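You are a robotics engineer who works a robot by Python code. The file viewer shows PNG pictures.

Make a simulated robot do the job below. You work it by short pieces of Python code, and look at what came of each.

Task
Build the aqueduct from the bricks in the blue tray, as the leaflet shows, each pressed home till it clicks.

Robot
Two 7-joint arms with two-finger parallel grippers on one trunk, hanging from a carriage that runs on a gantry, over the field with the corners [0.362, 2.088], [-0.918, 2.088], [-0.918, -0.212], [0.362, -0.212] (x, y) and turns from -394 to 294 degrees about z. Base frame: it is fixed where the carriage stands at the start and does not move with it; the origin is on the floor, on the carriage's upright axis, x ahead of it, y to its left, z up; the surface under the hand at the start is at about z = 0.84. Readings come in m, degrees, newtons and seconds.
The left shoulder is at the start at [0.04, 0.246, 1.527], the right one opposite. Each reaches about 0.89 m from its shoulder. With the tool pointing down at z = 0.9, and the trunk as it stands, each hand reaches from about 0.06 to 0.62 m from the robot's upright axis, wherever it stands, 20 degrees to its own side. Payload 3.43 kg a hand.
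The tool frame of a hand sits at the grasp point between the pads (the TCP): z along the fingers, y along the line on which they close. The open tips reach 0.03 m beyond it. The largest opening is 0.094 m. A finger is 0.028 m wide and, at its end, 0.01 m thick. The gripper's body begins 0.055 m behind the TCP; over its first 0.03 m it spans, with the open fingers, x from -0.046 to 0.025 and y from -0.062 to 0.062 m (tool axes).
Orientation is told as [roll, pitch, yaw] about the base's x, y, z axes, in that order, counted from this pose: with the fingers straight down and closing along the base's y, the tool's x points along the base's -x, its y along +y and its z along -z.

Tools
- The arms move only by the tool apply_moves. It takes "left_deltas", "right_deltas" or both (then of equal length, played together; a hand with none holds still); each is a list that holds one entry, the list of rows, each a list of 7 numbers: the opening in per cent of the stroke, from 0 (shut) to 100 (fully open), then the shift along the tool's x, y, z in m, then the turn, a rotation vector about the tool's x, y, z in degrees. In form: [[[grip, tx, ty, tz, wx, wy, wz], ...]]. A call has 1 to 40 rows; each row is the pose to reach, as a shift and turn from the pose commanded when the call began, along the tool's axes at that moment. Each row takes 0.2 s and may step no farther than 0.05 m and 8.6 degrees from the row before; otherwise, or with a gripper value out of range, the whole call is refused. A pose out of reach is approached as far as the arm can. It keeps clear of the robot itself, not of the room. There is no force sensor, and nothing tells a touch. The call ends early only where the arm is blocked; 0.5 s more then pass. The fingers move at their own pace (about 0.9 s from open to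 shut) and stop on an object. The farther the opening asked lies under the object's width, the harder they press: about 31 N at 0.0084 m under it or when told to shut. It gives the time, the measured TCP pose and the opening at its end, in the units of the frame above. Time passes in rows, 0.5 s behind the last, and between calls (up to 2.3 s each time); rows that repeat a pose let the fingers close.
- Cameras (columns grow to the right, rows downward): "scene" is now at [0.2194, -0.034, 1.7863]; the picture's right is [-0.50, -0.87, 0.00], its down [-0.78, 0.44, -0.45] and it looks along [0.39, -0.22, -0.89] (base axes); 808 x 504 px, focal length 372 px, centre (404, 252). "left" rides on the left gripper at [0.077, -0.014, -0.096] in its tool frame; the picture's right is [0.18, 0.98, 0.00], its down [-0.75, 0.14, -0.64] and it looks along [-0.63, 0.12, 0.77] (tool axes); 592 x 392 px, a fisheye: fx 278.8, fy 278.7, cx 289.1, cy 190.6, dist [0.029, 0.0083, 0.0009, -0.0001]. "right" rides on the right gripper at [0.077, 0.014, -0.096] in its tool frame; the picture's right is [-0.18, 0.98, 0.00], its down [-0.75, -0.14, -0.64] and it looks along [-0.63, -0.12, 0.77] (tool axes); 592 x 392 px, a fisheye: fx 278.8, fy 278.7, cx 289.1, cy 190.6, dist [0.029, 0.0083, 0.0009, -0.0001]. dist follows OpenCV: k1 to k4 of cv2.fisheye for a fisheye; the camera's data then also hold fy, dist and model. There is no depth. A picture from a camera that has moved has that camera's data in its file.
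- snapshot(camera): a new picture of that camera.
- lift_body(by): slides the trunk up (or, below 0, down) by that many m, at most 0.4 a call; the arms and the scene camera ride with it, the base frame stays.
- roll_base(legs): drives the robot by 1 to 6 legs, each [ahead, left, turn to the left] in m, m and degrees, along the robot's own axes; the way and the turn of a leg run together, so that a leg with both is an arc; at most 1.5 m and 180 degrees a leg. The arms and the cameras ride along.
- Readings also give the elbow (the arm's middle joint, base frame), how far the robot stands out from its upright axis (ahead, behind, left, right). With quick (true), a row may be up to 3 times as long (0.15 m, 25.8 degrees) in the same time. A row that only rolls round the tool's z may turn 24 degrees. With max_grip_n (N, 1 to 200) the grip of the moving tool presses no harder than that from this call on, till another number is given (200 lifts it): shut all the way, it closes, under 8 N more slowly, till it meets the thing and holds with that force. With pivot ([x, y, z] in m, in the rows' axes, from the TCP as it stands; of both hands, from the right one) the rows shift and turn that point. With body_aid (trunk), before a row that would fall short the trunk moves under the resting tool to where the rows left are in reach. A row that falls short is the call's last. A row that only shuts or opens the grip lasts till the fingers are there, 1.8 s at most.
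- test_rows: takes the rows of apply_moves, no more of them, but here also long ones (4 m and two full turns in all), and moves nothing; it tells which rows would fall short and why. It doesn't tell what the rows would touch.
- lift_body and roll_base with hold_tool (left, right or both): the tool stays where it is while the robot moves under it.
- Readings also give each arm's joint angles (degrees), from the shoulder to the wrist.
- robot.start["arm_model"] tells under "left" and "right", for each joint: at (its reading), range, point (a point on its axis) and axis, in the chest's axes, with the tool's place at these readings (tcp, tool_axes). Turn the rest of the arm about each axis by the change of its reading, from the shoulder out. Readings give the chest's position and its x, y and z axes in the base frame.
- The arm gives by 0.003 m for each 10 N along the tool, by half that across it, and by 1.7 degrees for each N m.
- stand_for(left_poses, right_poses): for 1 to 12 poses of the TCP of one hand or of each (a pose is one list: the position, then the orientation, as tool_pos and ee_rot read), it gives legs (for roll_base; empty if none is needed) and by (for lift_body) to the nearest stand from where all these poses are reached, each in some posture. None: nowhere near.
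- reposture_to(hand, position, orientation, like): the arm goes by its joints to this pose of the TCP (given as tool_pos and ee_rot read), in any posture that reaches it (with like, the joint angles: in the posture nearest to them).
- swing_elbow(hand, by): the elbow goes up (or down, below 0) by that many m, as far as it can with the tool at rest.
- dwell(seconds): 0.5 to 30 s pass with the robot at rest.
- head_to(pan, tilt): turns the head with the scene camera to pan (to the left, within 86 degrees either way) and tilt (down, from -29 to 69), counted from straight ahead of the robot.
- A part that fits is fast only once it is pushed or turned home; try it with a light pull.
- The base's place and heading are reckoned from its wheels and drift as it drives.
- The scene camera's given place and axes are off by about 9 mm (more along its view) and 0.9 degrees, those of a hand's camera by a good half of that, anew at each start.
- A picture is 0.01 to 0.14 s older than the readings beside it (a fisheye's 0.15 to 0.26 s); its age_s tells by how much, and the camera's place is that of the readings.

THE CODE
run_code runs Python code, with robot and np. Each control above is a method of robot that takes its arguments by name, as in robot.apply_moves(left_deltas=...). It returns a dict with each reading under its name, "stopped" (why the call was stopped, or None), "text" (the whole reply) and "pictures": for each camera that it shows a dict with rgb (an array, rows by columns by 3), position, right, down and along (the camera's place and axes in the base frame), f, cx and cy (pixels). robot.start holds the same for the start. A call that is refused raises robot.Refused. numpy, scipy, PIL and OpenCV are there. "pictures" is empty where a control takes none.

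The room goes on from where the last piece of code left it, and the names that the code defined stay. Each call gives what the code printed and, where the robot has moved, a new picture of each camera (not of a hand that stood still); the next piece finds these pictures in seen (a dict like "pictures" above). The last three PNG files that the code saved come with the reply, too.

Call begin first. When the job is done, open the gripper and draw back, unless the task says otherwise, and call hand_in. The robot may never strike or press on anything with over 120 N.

Request:
begin()

```text
The code runs in /workdir/runs/start0.
time: 0.0
left_tool_pos: [0.5701, 0.064, 1.1405]
left_ee_rot: [0.0, 0.0, 0.0]
left_width: 0.0942
left_joint angles: [30.5, -9.5, -17.5, 75.1, 3.4, -107.0, 16.6]
left_elbow: [0.2329, 0.181, 1.2557]
right_tool_pos: [0.4402, -0.4162, 1.1552]
right_ee_rot: [0.0, 0.0, -0.1]
right_width: 0.0941
right_joint angles: [75.1, 66.9, -89.5, 98.3, -77.7, -7.6, 120.6]
right_elbow: [0.1953, -0.5458, 1.4877]
trunk travel left (down, up): [-0.68, 0.101]
robot x, y, heading: [-0.0002, -0.0034, 0.2]
stands out: [0.617, 0.094, 0.312, 0.615]
chest position: [-0.0009, 0.0, 1.5259]
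chest axes: [[1.0, 0.0, 0.0], [0.0, 1.0, 0.0], [0.0, 0.0, 1.0]]
head pan, tilt: [-29.7, 63.4]
at 0 s; pictures: scene, right, left
```

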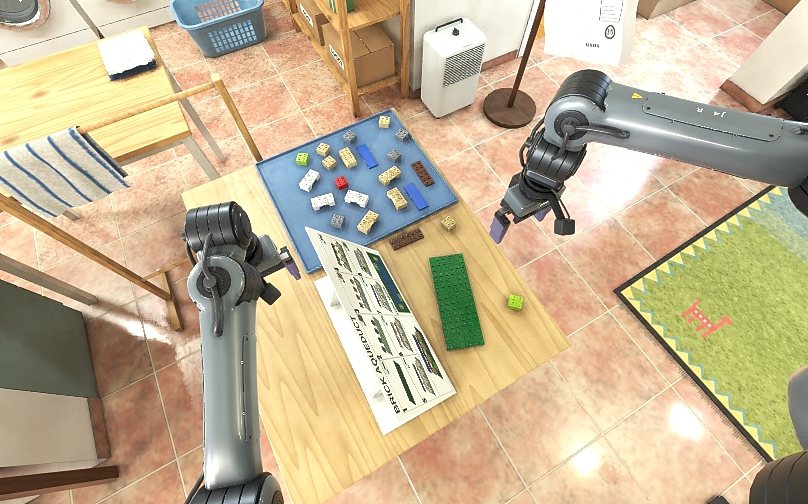

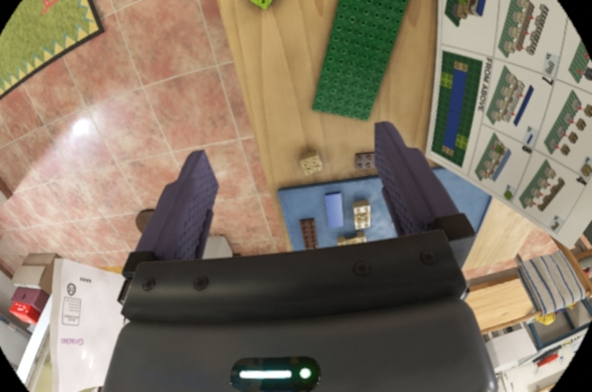

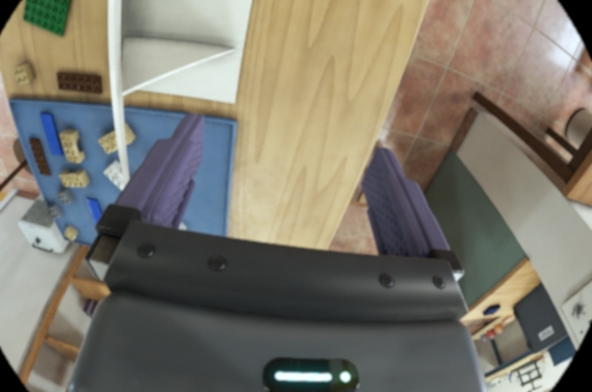

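```python
import numpy as np, cv2, json
from PIL import Image
print(robot.start.keys())
for k,v in robot.start.items():
    if k not in ('pictures','text'): print(k,v)
for c,p in robot.start['pictures'].items():
    print(c,{k:v for k,v in p.items() if k!='rgb'})
im=robot.start['pictures']['scene']['rgb']
Image.fromarray(im[90:450,230:590]).resize((1080,1080),Image.LANCZOS).save('a.png')
print([m for m in dir(robot) if not m.startswith('_')])
```

```text
dict_keys(['stopped', 'text', 'time', 'left_tool_pos', 'left_ee_rot', 'left_width', 'left_joint angles', 'left_elbow', 'right_tool_pos', 'right_ee_rot', 'right_width', 'right_joint angles', 'right_elbow', 'trunk travel left (down, up)', 'robot x, y, heading', 'stands out', 'chest position', 'chest axes', 'head pan, tilt', 'pictures', 'arm_model'])
stopped None
time 0.0
left_tool_pos [0.5701, 0.064, 1.1405]
left_ee_rot [0.0, 0.0, 0.0]
left_width 0.0942
left_joint angles [30.5, -9.5, -17.5, 75.1, 3.4, -107.0, 16.6]
left_elbow [0.2329, 0.181, 1.2557]
right_tool_pos [0.4402, -0.4162, 1.1552]
right_ee_rot [0.0, 0.0, -0.1]
right_width 0.0941
right_joint angles [75.1, 66.9, -89.5, 98.3, -77.7, -7.6, 120.6]
right_elbow [0.1953, -0.5458, 1.4877]
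trunk travel left (down, up) [-0.68, 0.101]
robot x, y, heading [-0.0002, -0.0034, 0.2]
stands out [0.617, 0.094, 0.312, 0.615]
chest position [-0.0009, 0.0, 1.5259]
chest axes [[1.0, 0.0, 0.0], [0.0, 1.0, 0.0], [0.0, 0.0, 1.0]]
head pan, tilt [-29.7, 63.4]
arm_model {'left': {'at': [30.51, -9.47, -17.47, 75.15, 3.37, -106.97, 16.55], 'range': [[-66.0, 170.0], [-23.0, 147.0], [-147.0, 147.0], [2.0, 144.0], [-84.0, 84.0], [-115.0, 115.0], [-172.0, 172.0]], 'point': [[0.04, 0.1732, 0.0], [0.04, 0.2462, 0.0], [0.0909, 0.2295, -0.0864], [0.2346, 0.1812, -0.2714], [0.4976, 0.0856, -0.2189], [0.5693, 0.0643, -0.196], [0.5693, 0.0643, -0.251]], 'axis': [[0.0, -1.0, 0.0], [0.8616, 0.0, 0.5077], [-0.5007, 0.1645, 0.8498], [-0.3383, -0.9409, -0.0172], [-0.2798, 0.0831, 0.9564], [-0.2849, -0.9586, 0.0], [-0.0001, 0.0, 1.0]], 'slides': [False, False, False, False, False, False, False], 'tcp': [0.5693, 0.0643, -0.386], 'tool_axes': [[-1.0, 0.0, -0.0001], [0.0, 1.0, 0.0], [0.0001, 0.0, -1.0]]}, 'right': {'at': [75.09, 66.91, -89.52, 98.34, -77.7, -7.63, 120.63], 'range': [[-66.0, 170.0], [-23.0, 147.0], [-147.0, 147.0], [2.0, 144.0], [-84.0, 84.0], [-115.0, 115.0], [-172.0, 172.0]], 'point': [[0.04, -0.1732, 0.0], [0.04, -0.2462, 0.0], [0.0785, -0.3397, -0.0102], [0.1962, -0.5456, -0.0413], [0.446, -0.4247, -0.1054], [0.4407, -0.4158, -0.1828], [0.4407, -0.4158, -0.2378]], 'axis': [[0.0, -1.0, 0.0], [-0.2574, 0.0, -0.9663], [0.3789, -0.9199, -0.1009], [0.2499, -0.0033, 0.9683], [0.5041, -0.8534, -0.133], [0.861, 0.5087, -0.0004], [-0.0004, -0.0001, -1.0]], 'slides': [False, False, False, False, False, False, False], 'tcp': [0.4406, -0.4158, -0.3728], 'tool_axes': [[-1.0, 0.0009, 0.0004], [0.0009, 1.0, -0.0001], [-0.0004, -0.0001, -1.0]]}}
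scene {'position': array([ 0.2194, -0.034 ,  1.7863]), 'right': array([-0.4962, -0.8682,  0.    ]), 'down': array([-0.776 ,  0.4435, -0.4484]), 'along': array([ 0.3893, -0.2225, -0.8938]), 'f': 372.4, 'cx': 404.0, 'cy': 252.0, 'age_s': 0.043}
right {'position': array([ 0.3641, -0.4037,  1.2497]), 'right': array([ 0.1841,  0.9829, -0.0019]), 'down': array([ 0.7539, -0.14  ,  0.6418]), 'along': array([ 0.6306, -0.1195, -0.7669]), 'f': 278.8, 'cx': 289.1, 'cy': 190.6, 'fy': 278.7, 'dist': array([ 0.029 ,  0.0083,  0.0009, -0.0001]), 'model': 'fisheye', 'age_s': 0.229}
left {'position': array([0.4938, 0.0491, 1.2366]), 'right': array([-1.853e-01,  9.827e-01, -2.000e-04]), 'down': array([0.753 , 0.1422, 0.6425]), 'along': array([ 0.6313,  0.1189, -0.7663]), 'f': 278.8, 'cx': 289.1, 'cy': 190.6, 'fy': 278.7, 'dist': array([ 0.029 ,  0.0083,  0.0009, -0.0001]), 'model': 'fisheye', 'age_s': 0.182}
['Refused', 'start']
at 0 s; pictures: a.png
```

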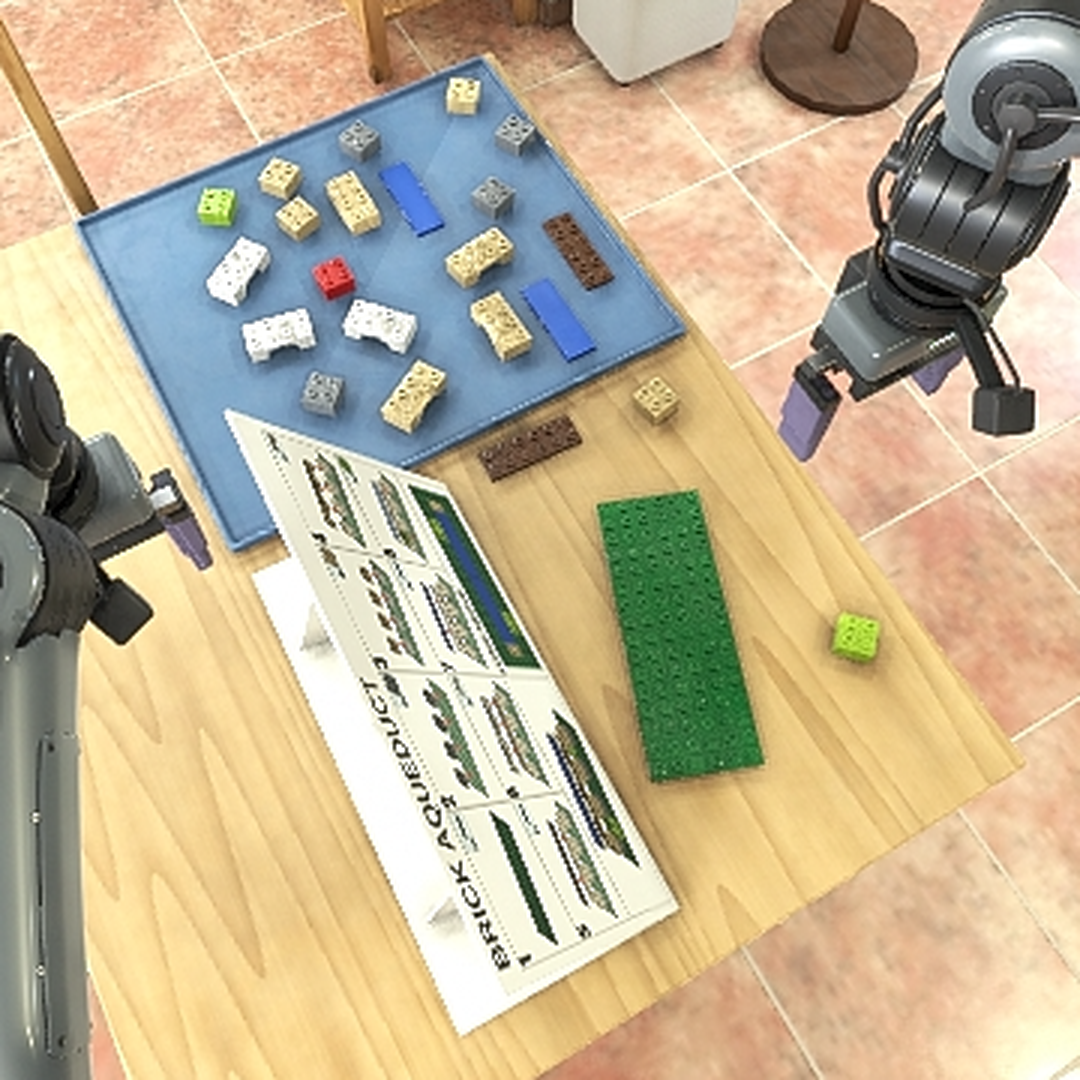

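```python
from scipy.spatial.transform import Rotation as Rot
np.set_printoptions(precision=4,suppress=True,linewidth=150)
R0=np.diag([-1.,1,-1])
def Rof(rpy): return Rot.from_euler('xyz',rpy,degrees=True).as_matrix()@R0
def rpyof(R): return Rot.from_matrix(R@R0.T).as_euler('xyz',degrees=True)
def camR(p): return np.array([p['right'],p['down'],p['along']]).T
def rays(p,uv):
    uv=np.atleast_2d(np.array(uv,float))
    x=(uv[:,0]-p['cx'])/p['f']; y=(uv[:,1]-p['cy'])/p.get('fy',p['f'])
    if p.get('model')=='fisheye':
        k=p['dist']; rd=np.hypot(x,y); th=rd.copy()
        for _ in range(12):
            th=rd/(1+k[0]*th**2+k[1]*th**4+k[2]*th**6+k[3]*th**8)
        s=np.sin(th)/np.maximum(rd,1e-9)
        d=np.stack([x*s,y*s,np.cos(th)],1)
    else:
        d=np.stack([x,y,np.ones_like(x)],1); d/=np.linalg.norm(d,axis=1)[:,None]
    return d@camR(p).T
def proj(p,P):
    P=np.atleast_2d(np.array(P,float)); c=(P-p['position'])@camR(p)
    if p.get('model')=='fisheye':
        k=p['dist']; r=np.hypot(c[:,0],c[:,1]); th=np.arctan2(r,c[:,2])
        rd=th*(1+k[0]*th**2+k[1]*th**4+k[2]*th**6+k[3]*th**8); s=rd/np.maximum(r,1e-12)
        return np.stack([p['cx']+p['f']*c[:,0]*s,p['cy']+p['fy']*c[:,1]*s],1)
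    return np.stack([p['cx']+p['f']*c[:,0]/c[:,2],p['cy']+p['f']*c[:,1]/c[:,2]],1)
def onz(p,uv,z):
    d=rays(p,uv); t=(z-p['position'][2])/d[:,2]; return p['position']+d*t[:,None]
def tri(obs):
    A=np.zeros((3,3)); b=np.zeros(3)
    for p,uv in obs:
        d=rays(p,uv)[0]; M=np.eye(3)-np.outer(d,d); A+=M; b+=M@p['position']
    return np.linalg.solve(A,b)
S=robot.start['pictures']
for n,uv in dict(pl1=(429,258),pl2=(462,253),pl3=(485,344),pl4=(447,351),t1=(256,164),t2=(392,108),t3=(459,200),t4=(307,273),lb1=(456,393),lb2=(378,251),tab=(572,345),lime=(515,303),tan=(449,223),br=(407,239)).items():
    print(n,onz(S['scene'],uv,0.84)[0])
print(tri([(S['scene'],(429,258)),(S['right'],(367,119))]),tri([(S['scene'],(462,253)),(S['right'],(313,110))]))
print(tri([(S['scene'],(305,227)),(S['left'],(127,183))]))
```

```text
pl1 [ 0.5801 -0.3214  0.84  ]
pl2 [ 0.5471 -0.411   0.84  ]
pl3 [ 0.3039 -0.3183  0.84  ]
pl4 [ 0.3368 -0.2254  0.84  ]
t1 [ 1.1441 -0.0127  0.84  ]
t2 [ 1.1459 -0.5148  0.84  ]
t3 [ 0.7025 -0.5038  0.84  ]
t4 [ 0.7082 -0.0045  0.84  ]
lb1 [ 0.2427 -0.1904  0.84  ]
lb2 [ 0.6711 -0.2069  0.84  ]
tab [ 0.1927 -0.5076  0.84  ]
lime [ 0.3533 -0.4506  0.84  ]
tan [ 0.6488 -0.4328  0.84  ]
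br [ 0.6638 -0.298   0.84  ]
[ 0.5725 -0.3169  0.8506] [ 0.5365 -0.4005  0.8643]
[ 0.6675 -0.0578  1.0769]
at 0 s; pictures: none, as the robot has not moved
```

```python
class St: pass
st=St()
st.last=robot.start
st.cmd={h:[np.array(robot.start[h+'_tool_pos']),Rof(robot.start[h+'_ee_rot'])] for h in('left','right')}
st.grip={'left':100,'right':100}
def sync(h,r=None):
    r=r or st.last
    st.cmd[h]=[np.array(r[h+'_tool_pos']),Rof(r[h+'_ee_rot'])]
def mkrows(h,wps,step=0.04,astep=7.5):
    # wps: list of (pos,R,grip[,step]) ; returns rows
    p0,Rs=st.cmd[h]; rows=[]; pp,Rp=p0,Rs
    for w in wps:
        p,R,g=np.array(w[0],float),w[1],w[2]; s=w[3] if len(w)>3 else step
        rv=Rot.from_matrix(Rp.T@R).as_rotvec()
        n=max(1,int(np.ceil(max(np.linalg.norm(p-pp)/s,np.degrees(np.linalg.norm(rv))/astep)-1e-9)))
        for i in range(1,n+1):
            pi=pp+(p-pp)*i/n; Ri=Rp@Rot.from_rotvec(rv*i/n).as_matrix()
            rows.append([float(g)]+[float(a) for a in Rs.T@(pi-p0)]+[float(a) for a in Rot.from_matrix(Rs.T@Ri).as_rotvec(degrees=True)])
        pp,Rp=p,R
    return rows,pp,Rp
def brief(r,h):
    print('t',r['time'],h,r[h+'_tool_pos'],r[h+'_ee_rot'],'w',r[h+'_width'],'stopped',r['stopped'])
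def path(h,wps,step=0.04,astep=7.5,quiet=False,**kw):
    rows,p,R=mkrows(h,wps,step,astep)
    assert len(rows)<=40,len(rows)
    r=robot.apply_moves(**{h+'_deltas':[rows]},**kw)
    st.last=r; st.cmd[h]=[p,R]; st.grip[h]=wps[-1][2]
    if not quiet or r['stopped']: brief(r,h)
    if r['stopped']:
        print(r['text']); sync(h,r)
    return r
def go(h,p,R=None,g=None,**kw):
    if R is None: R=st.cmd[h][1]
    if g is None: g=st.grip[h]
    return path(h,[(p,R,g)],**kw)
def test(h,wps):
    rows,p,R=mkrows(h,wps,0.1,20)
    r=robot.test_rows(**{h+'_deltas':[rows]}); print(r['text']); return r
Rv=Rot.from_euler('x',40,degrees=True).as_matrix()@Rof([0,0,90])
print(Rv,rpyof(Rv))
r=test('right',[((0.45,-0.30,1.12),Rv,100)])
print(r.keys())
```

```text
[[-0.     -1.      0.    ]
 [-0.766   0.      0.6428]
 [-0.6428  0.     -0.766 ]] [  0. -40.  90.]
every row is in reach
dict_keys(['stopped', 'text', 'every row is in reach', 'pictures'])
at 0 s; pictures: scene
```

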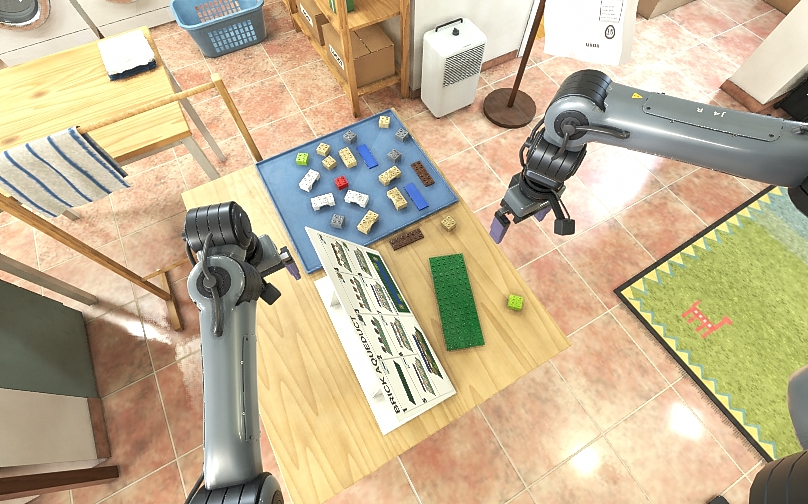

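```python
r=go('right',(0.45,-0.27,1.13),Rv)
print(r['text']); print(r['pictures'].keys())
def undist(p,look=None,up=(0,0,1),f=600,size=(1100,800)):
    a=np.array(look,float)-p['position']; a/=np.linalg.norm(a)
    rt=np.cross(a,up); rt/=np.linalg.norm(rt); dn=np.cross(a,rt)
    u,v=np.meshgrid(np.arange(size[0]),np.arange(size[1]))
    d=a+((u-size[0]/2)/f)[...,None]*rt+((v-size[1]/2)/f)[...,None]*dn
    m=proj(p,p['position']+d.reshape(-1,3)).reshape(size[1],size[0],2).astype(np.float32)
    return cv2.remap(p['rgb'],m[...,0],m[...,1],cv2.INTER_CUBIC)
def snap(c): 
    r=robot.snapshot(camera=c); return r['pictures'][c]
def save(im,n='a.png'): Image.fromarray(np.ascontiguousarray(im)).save(n)
p=snap('right')
save(undist(p,(0.45,-0.13,0.96),f=700,size=(1200,900)))
```

```text
t 3.0 right [0.4504, -0.2691, 1.1285] [0.0, -40.0, 90.2] w 0.0941 stopped None
time: 3.0
left_tool_pos: [0.5703, 0.0641, 1.1406]
left_ee_rot: [0.0, 0.0, 0.0]
left_width: 0.0942
left_joint angles: [30.5, -9.5, -17.5, 75.2, 3.4, -107.0, 16.6]
left_elbow: [0.2329, 0.181, 1.2557]
right_tool_pos: [0.4504, -0.2691, 1.1285]
right_ee_rot: [0.0, -40.0, 90.2]
right_width: 0.0941
right_joint angles: [68.1, 64.1, -93.4, 95.5, -47.7, 23.3, 31.4]
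right_elbow: [0.2061, -0.5375, 1.4585]
right joints allow a turn about the tool's z of: [150.0, -220.0]
trunk travel left (down, up): [-0.68, 0.101]
robot x, y, heading: [-0.0002, -0.0034, 0.2]
stands out: [0.617, 0.094, 0.312, 0.607]
chest position: [-0.0008, 0.0, 1.5254]
chest axes: [[1.0, 0.0, 0.0002], [0.0, 1.0, 0.0001], [-0.0002, -0.0001, 1.0]]
head pan, tilt: [-29.7, 63.4]
dict_keys([])
at 3 s; pictures: scene, right, a.png
```

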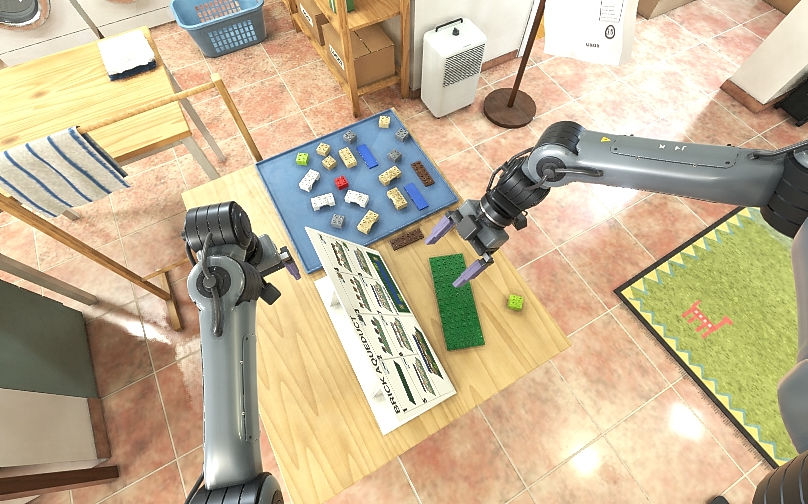

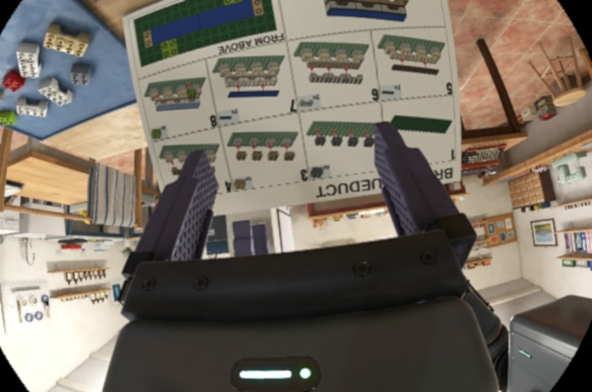

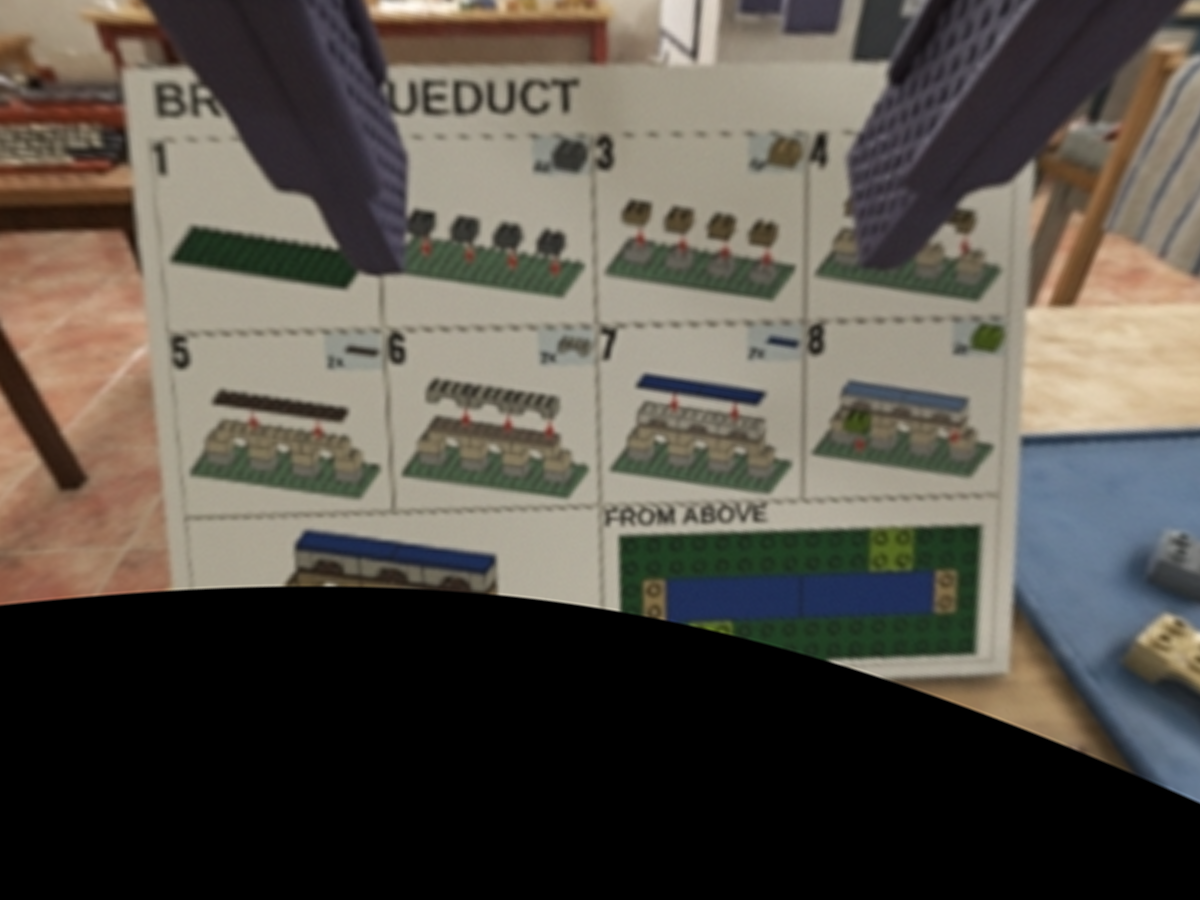

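```python
sc=seen['scene']
def undist_ray(p,look,uv,up=(0,0,1),f=600,size=(1100,800)):
    a=np.array(look,float)-p['position']; a/=np.linalg.norm(a)
    rt=np.cross(a,up); rt/=np.linalg.norm(rt); dn=np.cross(a,rt)
    d=a+(uv[0]-size[0]/2)/f*rt+(uv[1]-size[1]/2)/f*dn
    return proj(p,p['position']+d)[0]
L=lambda uv: undist_ray(p,(0.45,-0.13,0.96),uv,f=700,size=(1200,900))
print('TL',tri([(p,L((122,70))),(sc,(384,435))]))
print('BR',tri([(p,L((1008,673))),(sc,(378,251))]))
print('TR',tri([(p,L((1040,55))),(sc,(305,227))]))
```

```text
TL [ 0.2367 -0.0105  1.1022]
BR [ 0.6477 -0.1983  0.8729]
TR [ 0.6576 -0.0475  1.1134]
at 3 s; pictures: none, as the robot has not moved
```

```python
TL=np.array([0.237,-0.0105,1.105]); TR=np.array([0.6576,-0.0475,1.110]); BR=np.array([0.6477,-0.1983,0.868])
lu=(TR-TL)/np.linalg.norm(TR-TL); lv=(BR-TR); lv-=lu*(lv@lu); lv/=np.linalg.norm(lv); ln=np.cross(lv,lu); print(lu,lv,ln)
CAM={'right':np.array([0.077,0.014,-0.096]),'left':np.array([0.077,-0.014,-0.096])}
Rv=Rot.from_euler('z',-5,degrees=True).as_matrix()@Rot.from_euler('x',22,degrees=True).as_matrix()@Rof([0,0,90])
def sheet(p,a0,a1,b0,b1,s=4000):
    a,b=np.meshgrid(np.arange(a0,a1,1/s),np.arange(b0,b1,1/s))
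    P=TL+a[...,None]*lu+b[...,None]*lv
    m=proj(p,P.reshape(-1,3)).reshape(*a.shape,2).astype(np.float32)
    return cv2.remap(p['rgb'],m[...,0],m[...,1],cv2.INTER_LANCZOS4)
def leaf(a,b,d=0.185):
    c=TL+a*lu+b*lv+d*ln
    t=c-Rv@CAM['right']; tips=[t+Rv@np.array([x,y,0.03]) for x in(-.014,.014) for y in(-.057,.057)]
    print('clear',min((q-TL)@ln for q in tips),min(q[2] for q in tips))
    go('right',t,Rv); robot.dwell(seconds=0.5)
    return snap('right')
LP=[]
p1=leaf(0.13,0.06); save(sheet(p1,-0.01,0.25,0.0,0.2),'a.png')
p2=leaf(0.32,0.06); save(sheet(p2,0.18,0.44,0.0,0.2),'b.png')
```

```text
[ 0.9961 -0.0876  0.0118] [-0.0364 -0.5284 -0.8482] [-0.0806 -0.8445  0.5295]
clear 0.029105131564041178 1.0603818644925114
t 4.6 right [0.3732, -0.1029, 1.0922] [0.0, -21.9, 85.2] w 0.0941 stopped None
clear 0.02910513156404122 1.06263169567114
t 6.5 right [0.5627, -0.1201, 1.0954] [0.1, -21.9, 85.3] w 0.0941 stopped None
at 7 s; pictures: scene, right, a.png, b.png
```

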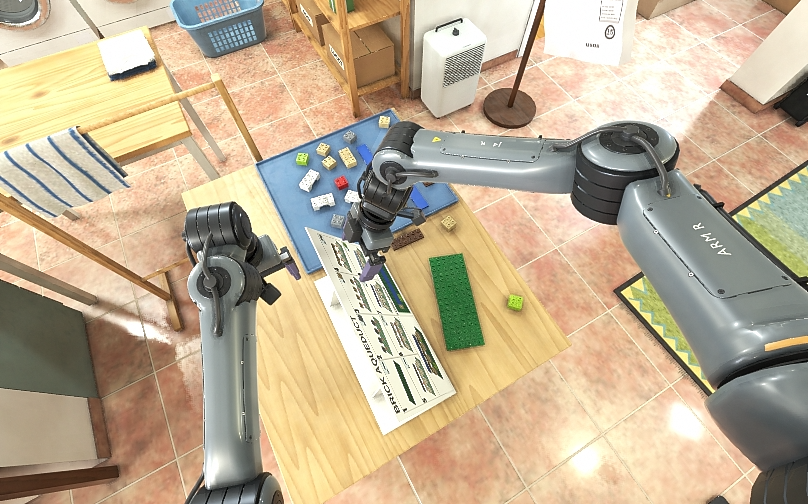

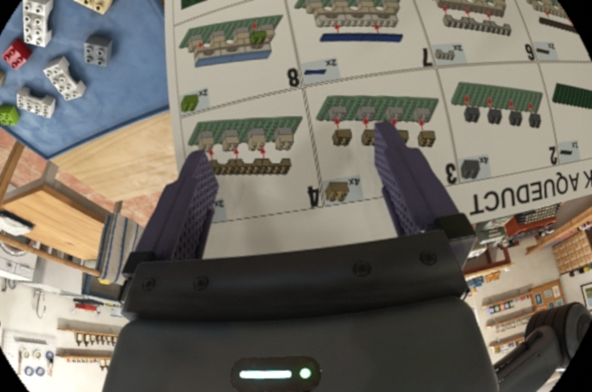

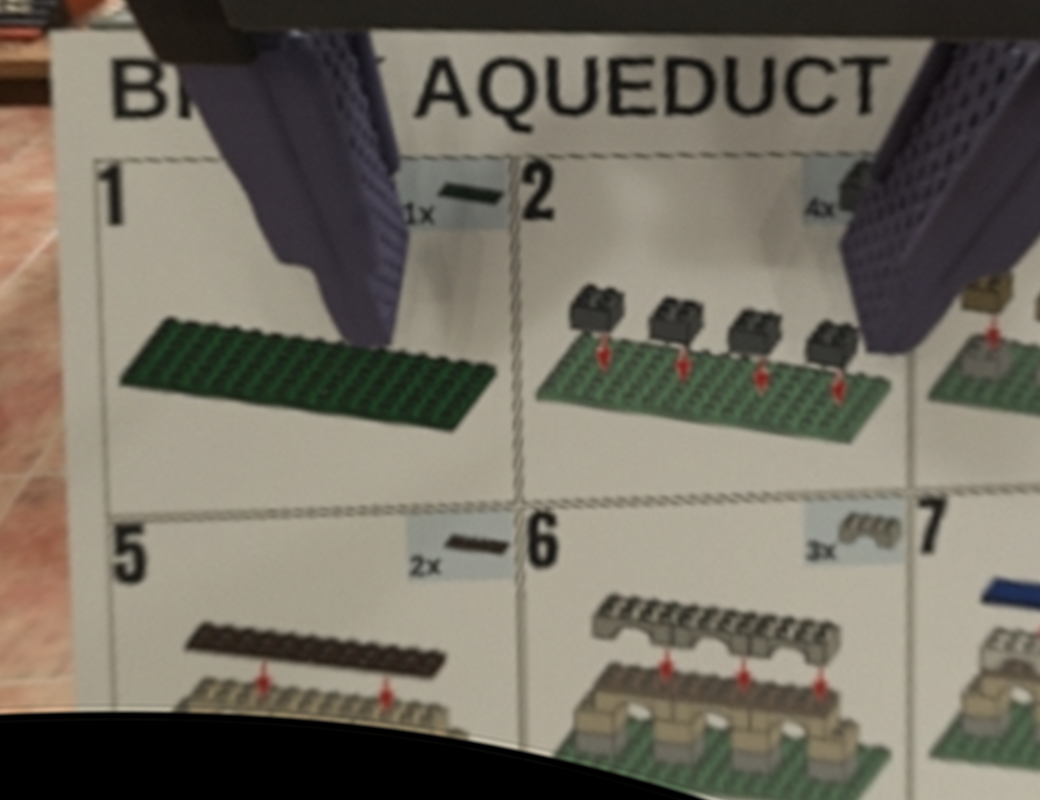

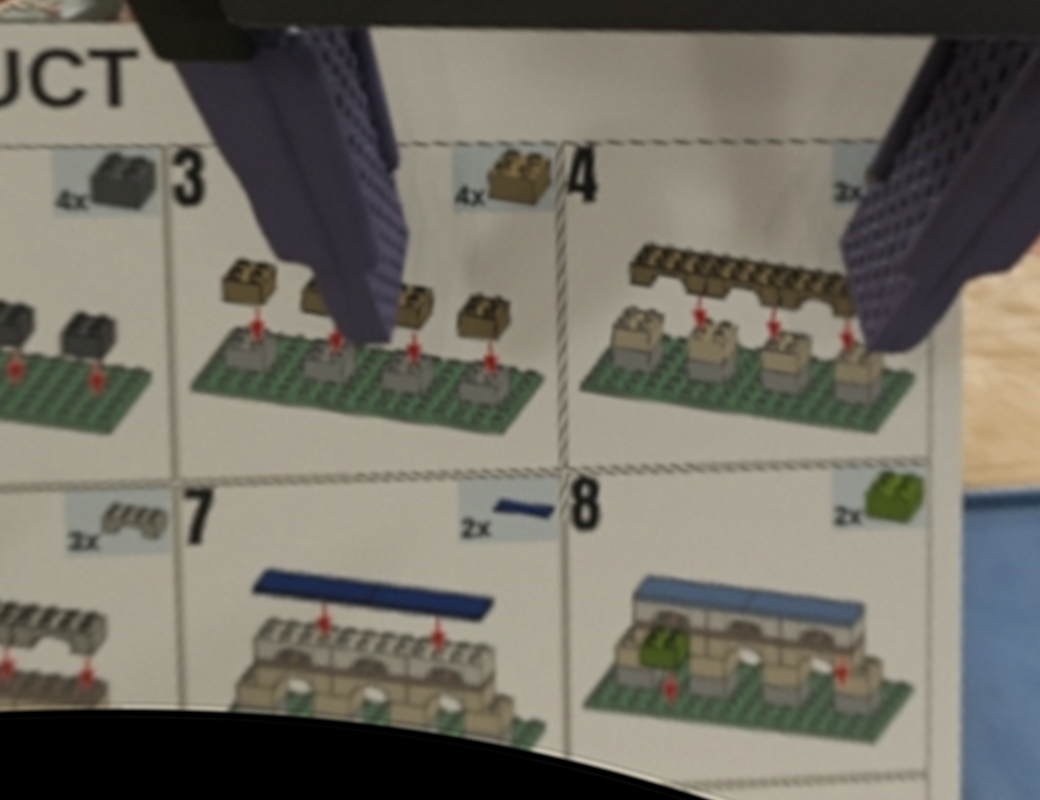

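```python
p3=leaf(0.32,0.16,0.19); save(sheet(p3,0.19,0.44,0.11,0.30,5000),'a.png')
p4=leaf(0.13,0.16,0.19); save(sheet(p4,0.0,0.25,0.11,0.30,5000),'b.png')
```

```text
clear 0.03410513156404118 0.9804575560011775
t 8.0 right [0.5579, -0.179, 1.0134] [0.0, -21.9, 85.1] w 0.0941 stopped None
clear 0.0341051315640414 0.9782077248225494
t 9.9 right [0.3703, -0.162, 1.0081] [-0.2, -21.9, 85.2] w 0.0941 stopped None
at 10 s; pictures: scene, right, a.png, b.png
```

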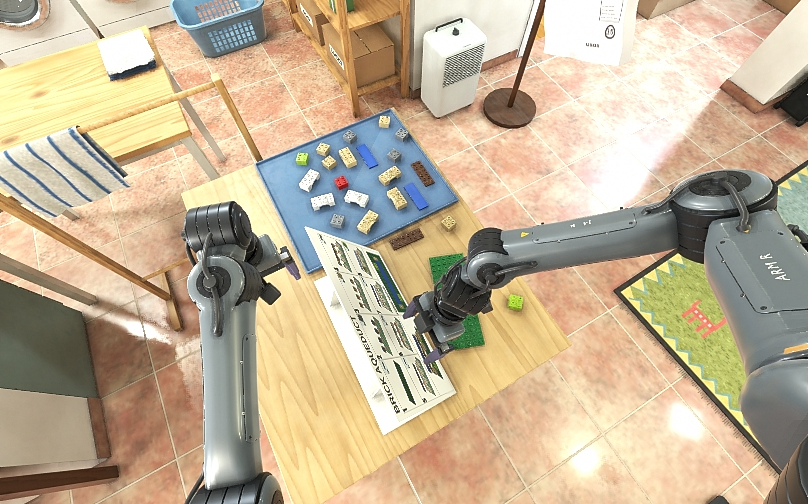

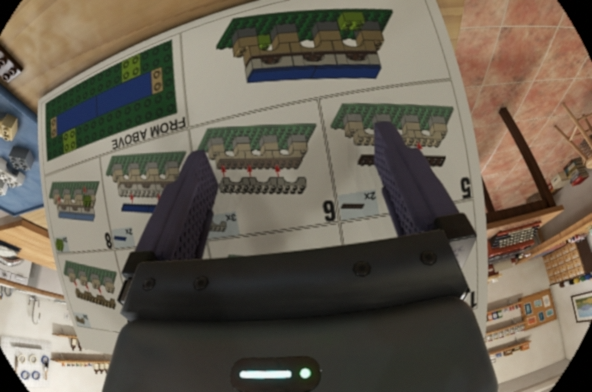

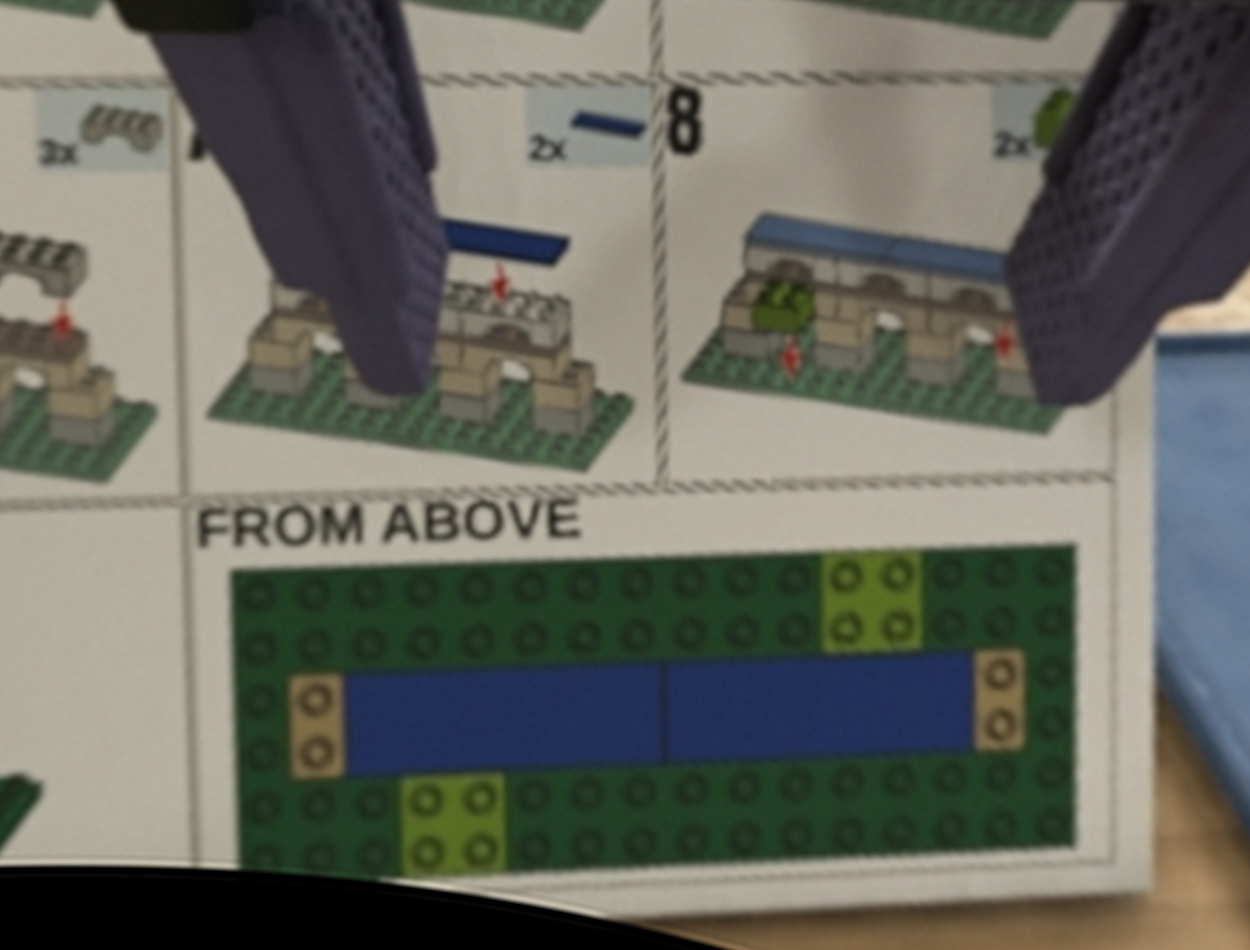

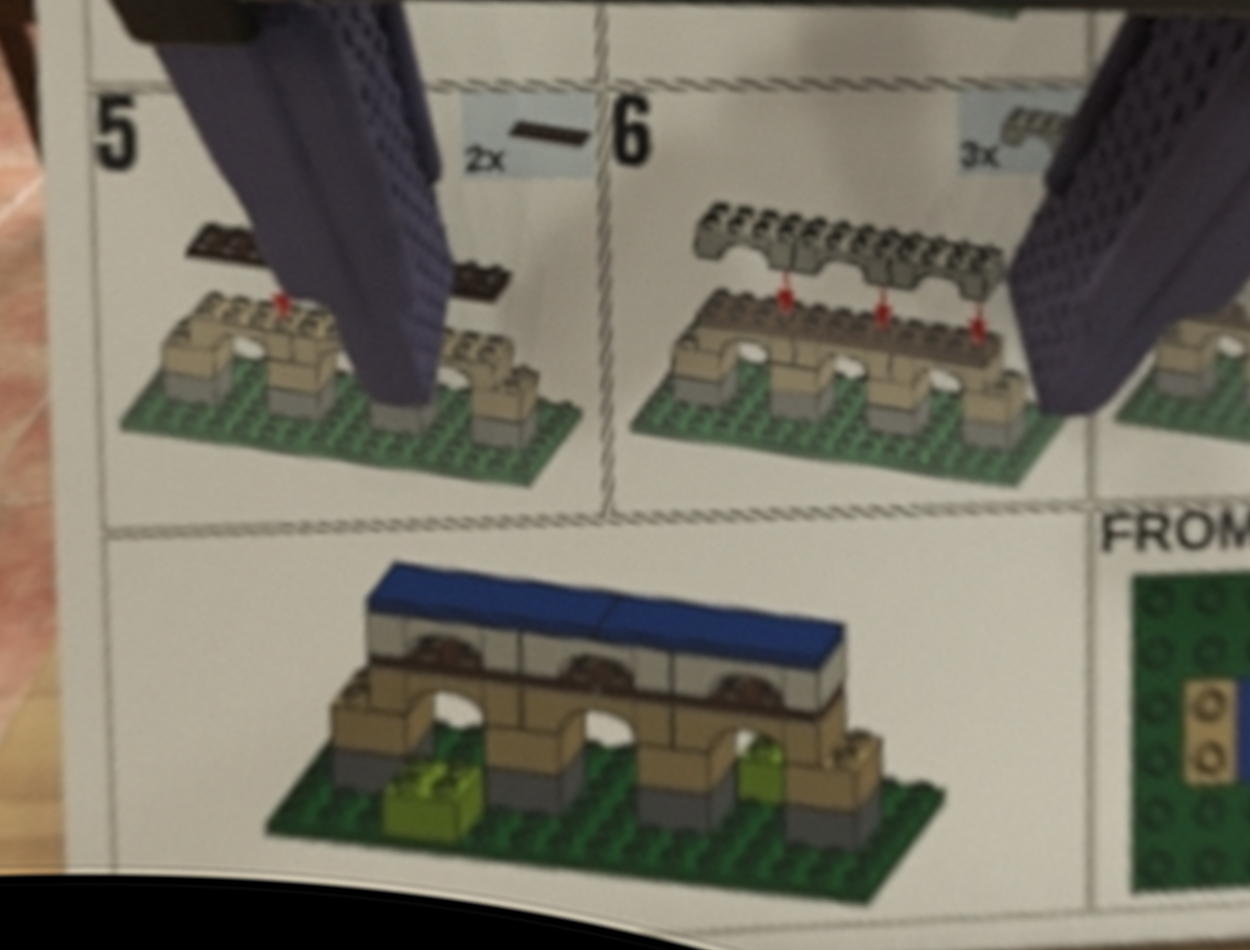

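```python
go('right',(0.38,-0.28,1.06),Rv)
r=go('right',(0.50,-0.34,1.02),Rof([0,0,-21])); print(r['text'])
p=snap('right')
def zoom(p,box=None,s=2):
    im=p['rgb'] if box is None else p['rgb'][box[1]:box[3],box[0]:box[2]]
    return cv2.resize(im,None,fx=s,fy=s,interpolation=cv2.INTER_CUBIC)
save(zoom(p))
```

```text
t 11.6 right [0.3811, -0.2795, 1.0572] [0.0, -21.9, 85.2] w 0.0941 stopped None
t 15.0 right [0.5006, -0.3393, 1.0203] [-0.1, 0.0, -21.1] w 0.0941 stopped None
time: 15.0
left_tool_pos: [0.5701, 0.0641, 1.1404]
left_ee_rot: [0.0, 0.0, 0.0]
left_width: 0.0942
left_joint angles: [30.5, -9.5, -17.5, 75.1, 3.4, -106.9, 16.6]
left_elbow: [0.2356, 0.1782, 1.2554]
right_tool_pos: [0.5006, -0.3393, 1.0203]
right_ee_rot: [-0.1, 0.0, -21.1]
right_width: 0.0941
right_joint angles: [60.9, 44.7, -86.6, 72.8, -67.1, -14.3, 135.8]
right_elbow: [0.2714, -0.4602, 1.4024]
right joints allow a turn about the tool's z of: [40.0, -330.0]
trunk travel left (down, up): [-0.68, 0.101]
robot x, y, heading: [-0.0002, -0.0034, 0.2]
stands out: [0.617, 0.094, 0.312, 0.532]
chest position: [-0.0003, -0.0014, 1.5277]
chest axes: [[1.0, 0.0, 0.0], [0.0, 1.0, 0.0001], [0.0, -0.0001, 1.0]]
head pan, tilt: [-29.7, 63.4]
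at 15 s; pictures: scene, right, a.png
```

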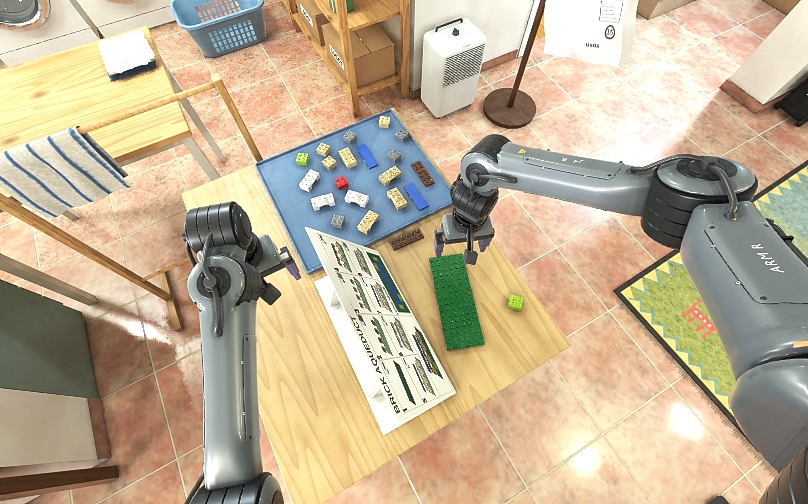

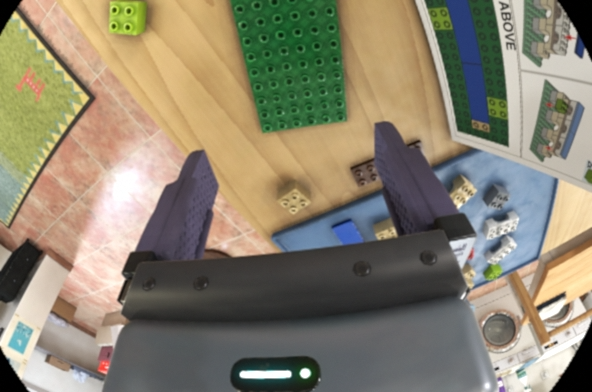

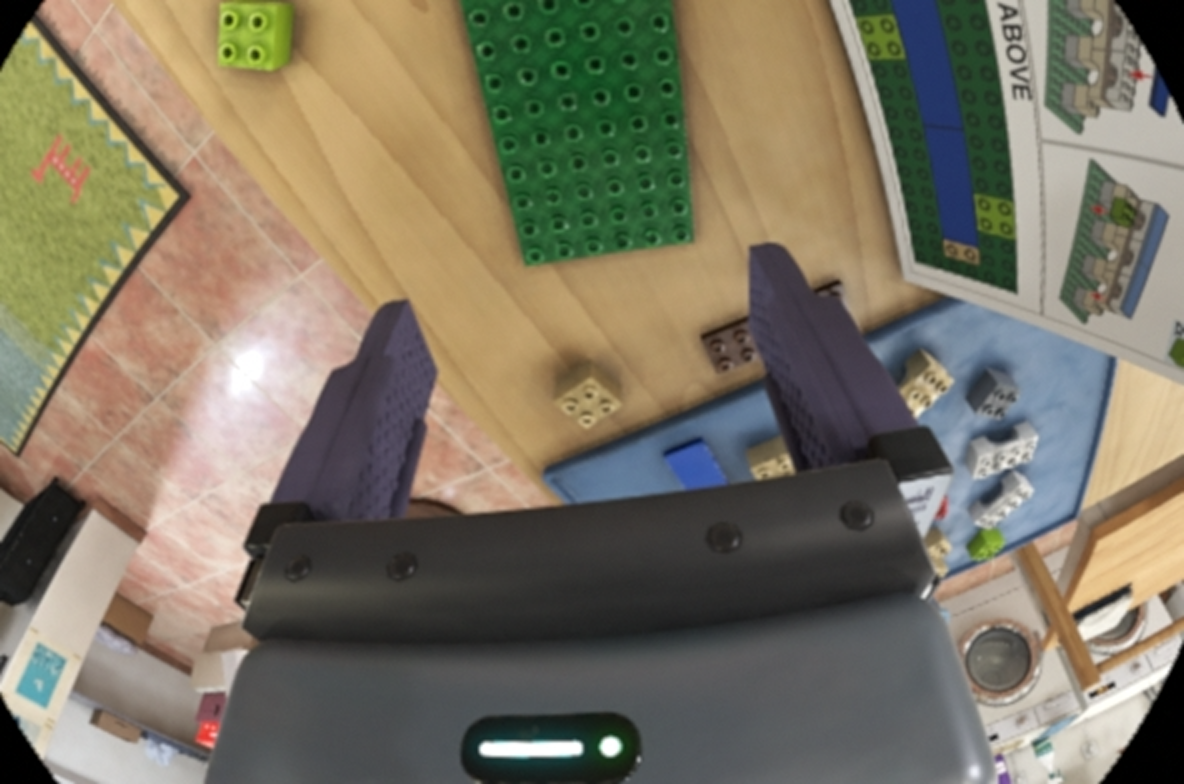

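```python
r=robot.snapshot(camera='right'); print(r.keys(), r['text'])
def shot(h='right',wait=0.0):
    if wait: st.last=robot.dwell(seconds=wait)
    p=dict(snap(h)); r=st.last
    p['tcp']=np.array(r[h+'_tool_pos']); p['rpy']=np.array(r[h+'_ee_rot']); p['w']=r[h+'_width']; p['base']=r['robot x, y, heading']; p['cmd']=[a.copy() for a in st.cmd[h]]
    p['joints']=r[h+'_joint angles']
    return p
def Rz(a): return Rot.from_euler('z',a,degrees=True).as_matrix()
def Rx(a): return Rot.from_euler('x',a,degrees=True).as_matrix()
def Ry(a): return Rot.from_euler('y',a,degrees=True).as_matrix()
def Ryt(yaw,tilt=0,roll=0): return Rz(yaw)@Ry(tilt)@Rx(roll)@R0   # tilt>0: fingers swing toward the camera side
CV=[]
pc=np.array([0.435,-0.315,0.0])
def view(yaw,z,back=0.0,side=0.0,tilt=0,roll=0):
    q=pc+Rz(yaw)@np.array([-back,side,0]); q[2]=z
    go('right',q,Ryt(yaw,tilt,roll)); p=shot(wait=0.5); CV.append(p); return p
view(-21,0.98,0.03); view(-21,0.92,0.05); view(-21,0.92,-0.03); view(25,0.95,0.02)
def mosaic(ims,n=2):
    ims=list(ims)
    while len(ims)%n: ims.append(np.zeros_like(ims[0]))
    return np.vstack([np.hstack(ims[i:i+n]) for i in range(0,len(ims),n)])
save(mosaic([p['rgb'] for p in CV]))
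```

```text
dict_keys(['stopped', 'text', 'taken', 'pictures']) taken
t 16.2 right [0.4069, -0.3052, 0.9777] [-0.2, -0.1, -21.0] w 0.0941 stopped None
t 17.6 right [0.3884, -0.2971, 0.9189] [-0.3, 0.0, -20.8] w 0.0941 stopped None
t 18.9 right [0.4631, -0.3253, 0.9184] [-0.1, 0.0, -20.9] w 0.0941 stopped None
t 21.1 right [0.4172, -0.3227, 0.9484] [-0.1, 0.0, 25.1] w 0.0941 stopped None
at 22 s; pictures: scene, right, a.png
```

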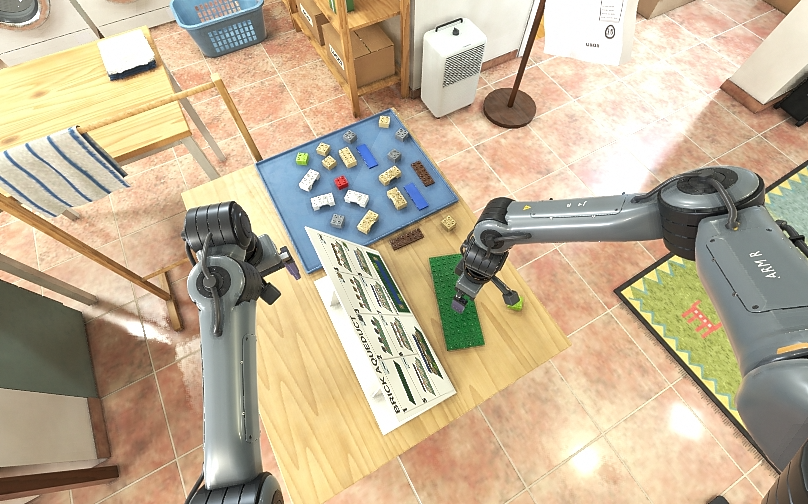

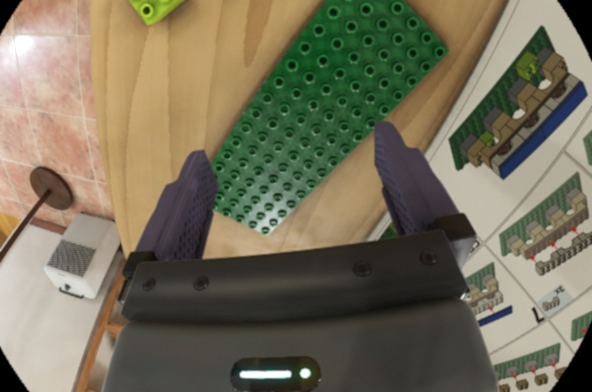

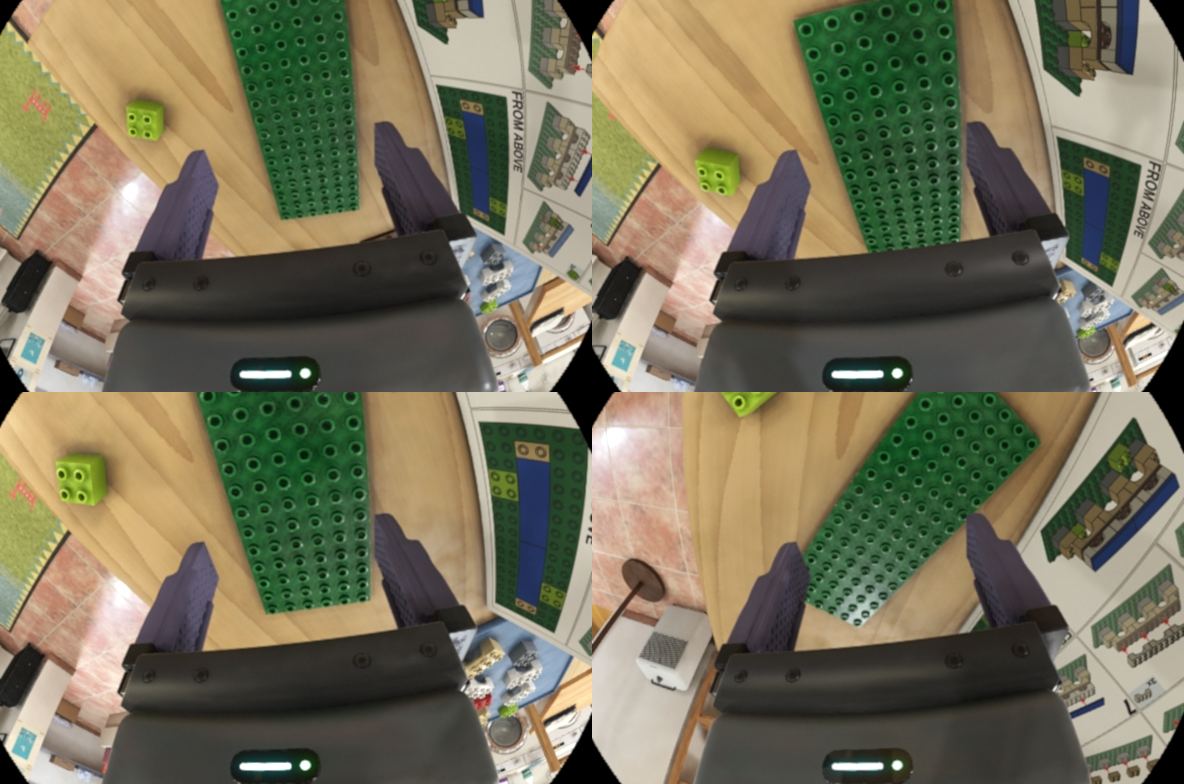

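```python
view(69,0.94,0.0); view(115,0.95,0.02); view(159,0.93,0.04); view(159,0.96,0.0,tilt=20)
save(mosaic([p['rgb'] for p in CV[4:]]))
print(st.last['text'])
```

```text
t 23.3 right [0.4357, -0.3143, 0.9399] [0.1, 0.0, 69.2] w 0.0941 stopped None
t 25.6 right [0.4439, -0.3332, 0.9475] [0.1, 0.0, 114.9] w 0.0941 stopped None
t 27.7 right [0.4725, -0.3297, 0.9288] [-0.1, 0.2, 159.1] w 0.0941 stopped None
t 29.3 right [0.4355, -0.3141, 0.9594] [0.0, 20.3, 158.9] w 0.0941 stopped None
time: 29.8
left_tool_pos: [0.5701, 0.064, 1.1404]
left_ee_rot: [0.0, 0.0, 0.0]
left_width: 0.0942
left_joint angles: [30.6, -9.5, -17.5, 75.3, 3.4, -107.2, 16.6]
left_elbow: [0.2347, 0.1804, 1.2557]
right_tool_pos: [0.4354, -0.3143, 0.9591]
right_ee_rot: [0.0, 20.2, 159.0]
right_width: 0.0941
right_joint angles: [69.0, 46.7, -123.0, 94.5, -32.2, -35.6, -29.2]
right_elbow: [0.2699, -0.4739, 1.4185]
trunk travel left (down, up): [-0.68, 0.101]
robot x, y, heading: [-0.0002, -0.0034, 0.2]
stands out: [0.617, 0.094, 0.312, 0.558]
chest position: [-0.0001, 0.0003, 1.5263]
chest axes: [[1.0, 0.0, 0.0], [0.0, 1.0, 0.0], [0.0, 0.0, 1.0]]
head pan, tilt: [-29.7, 63.4]
at 30 s; pictures: scene, right, a.png
```

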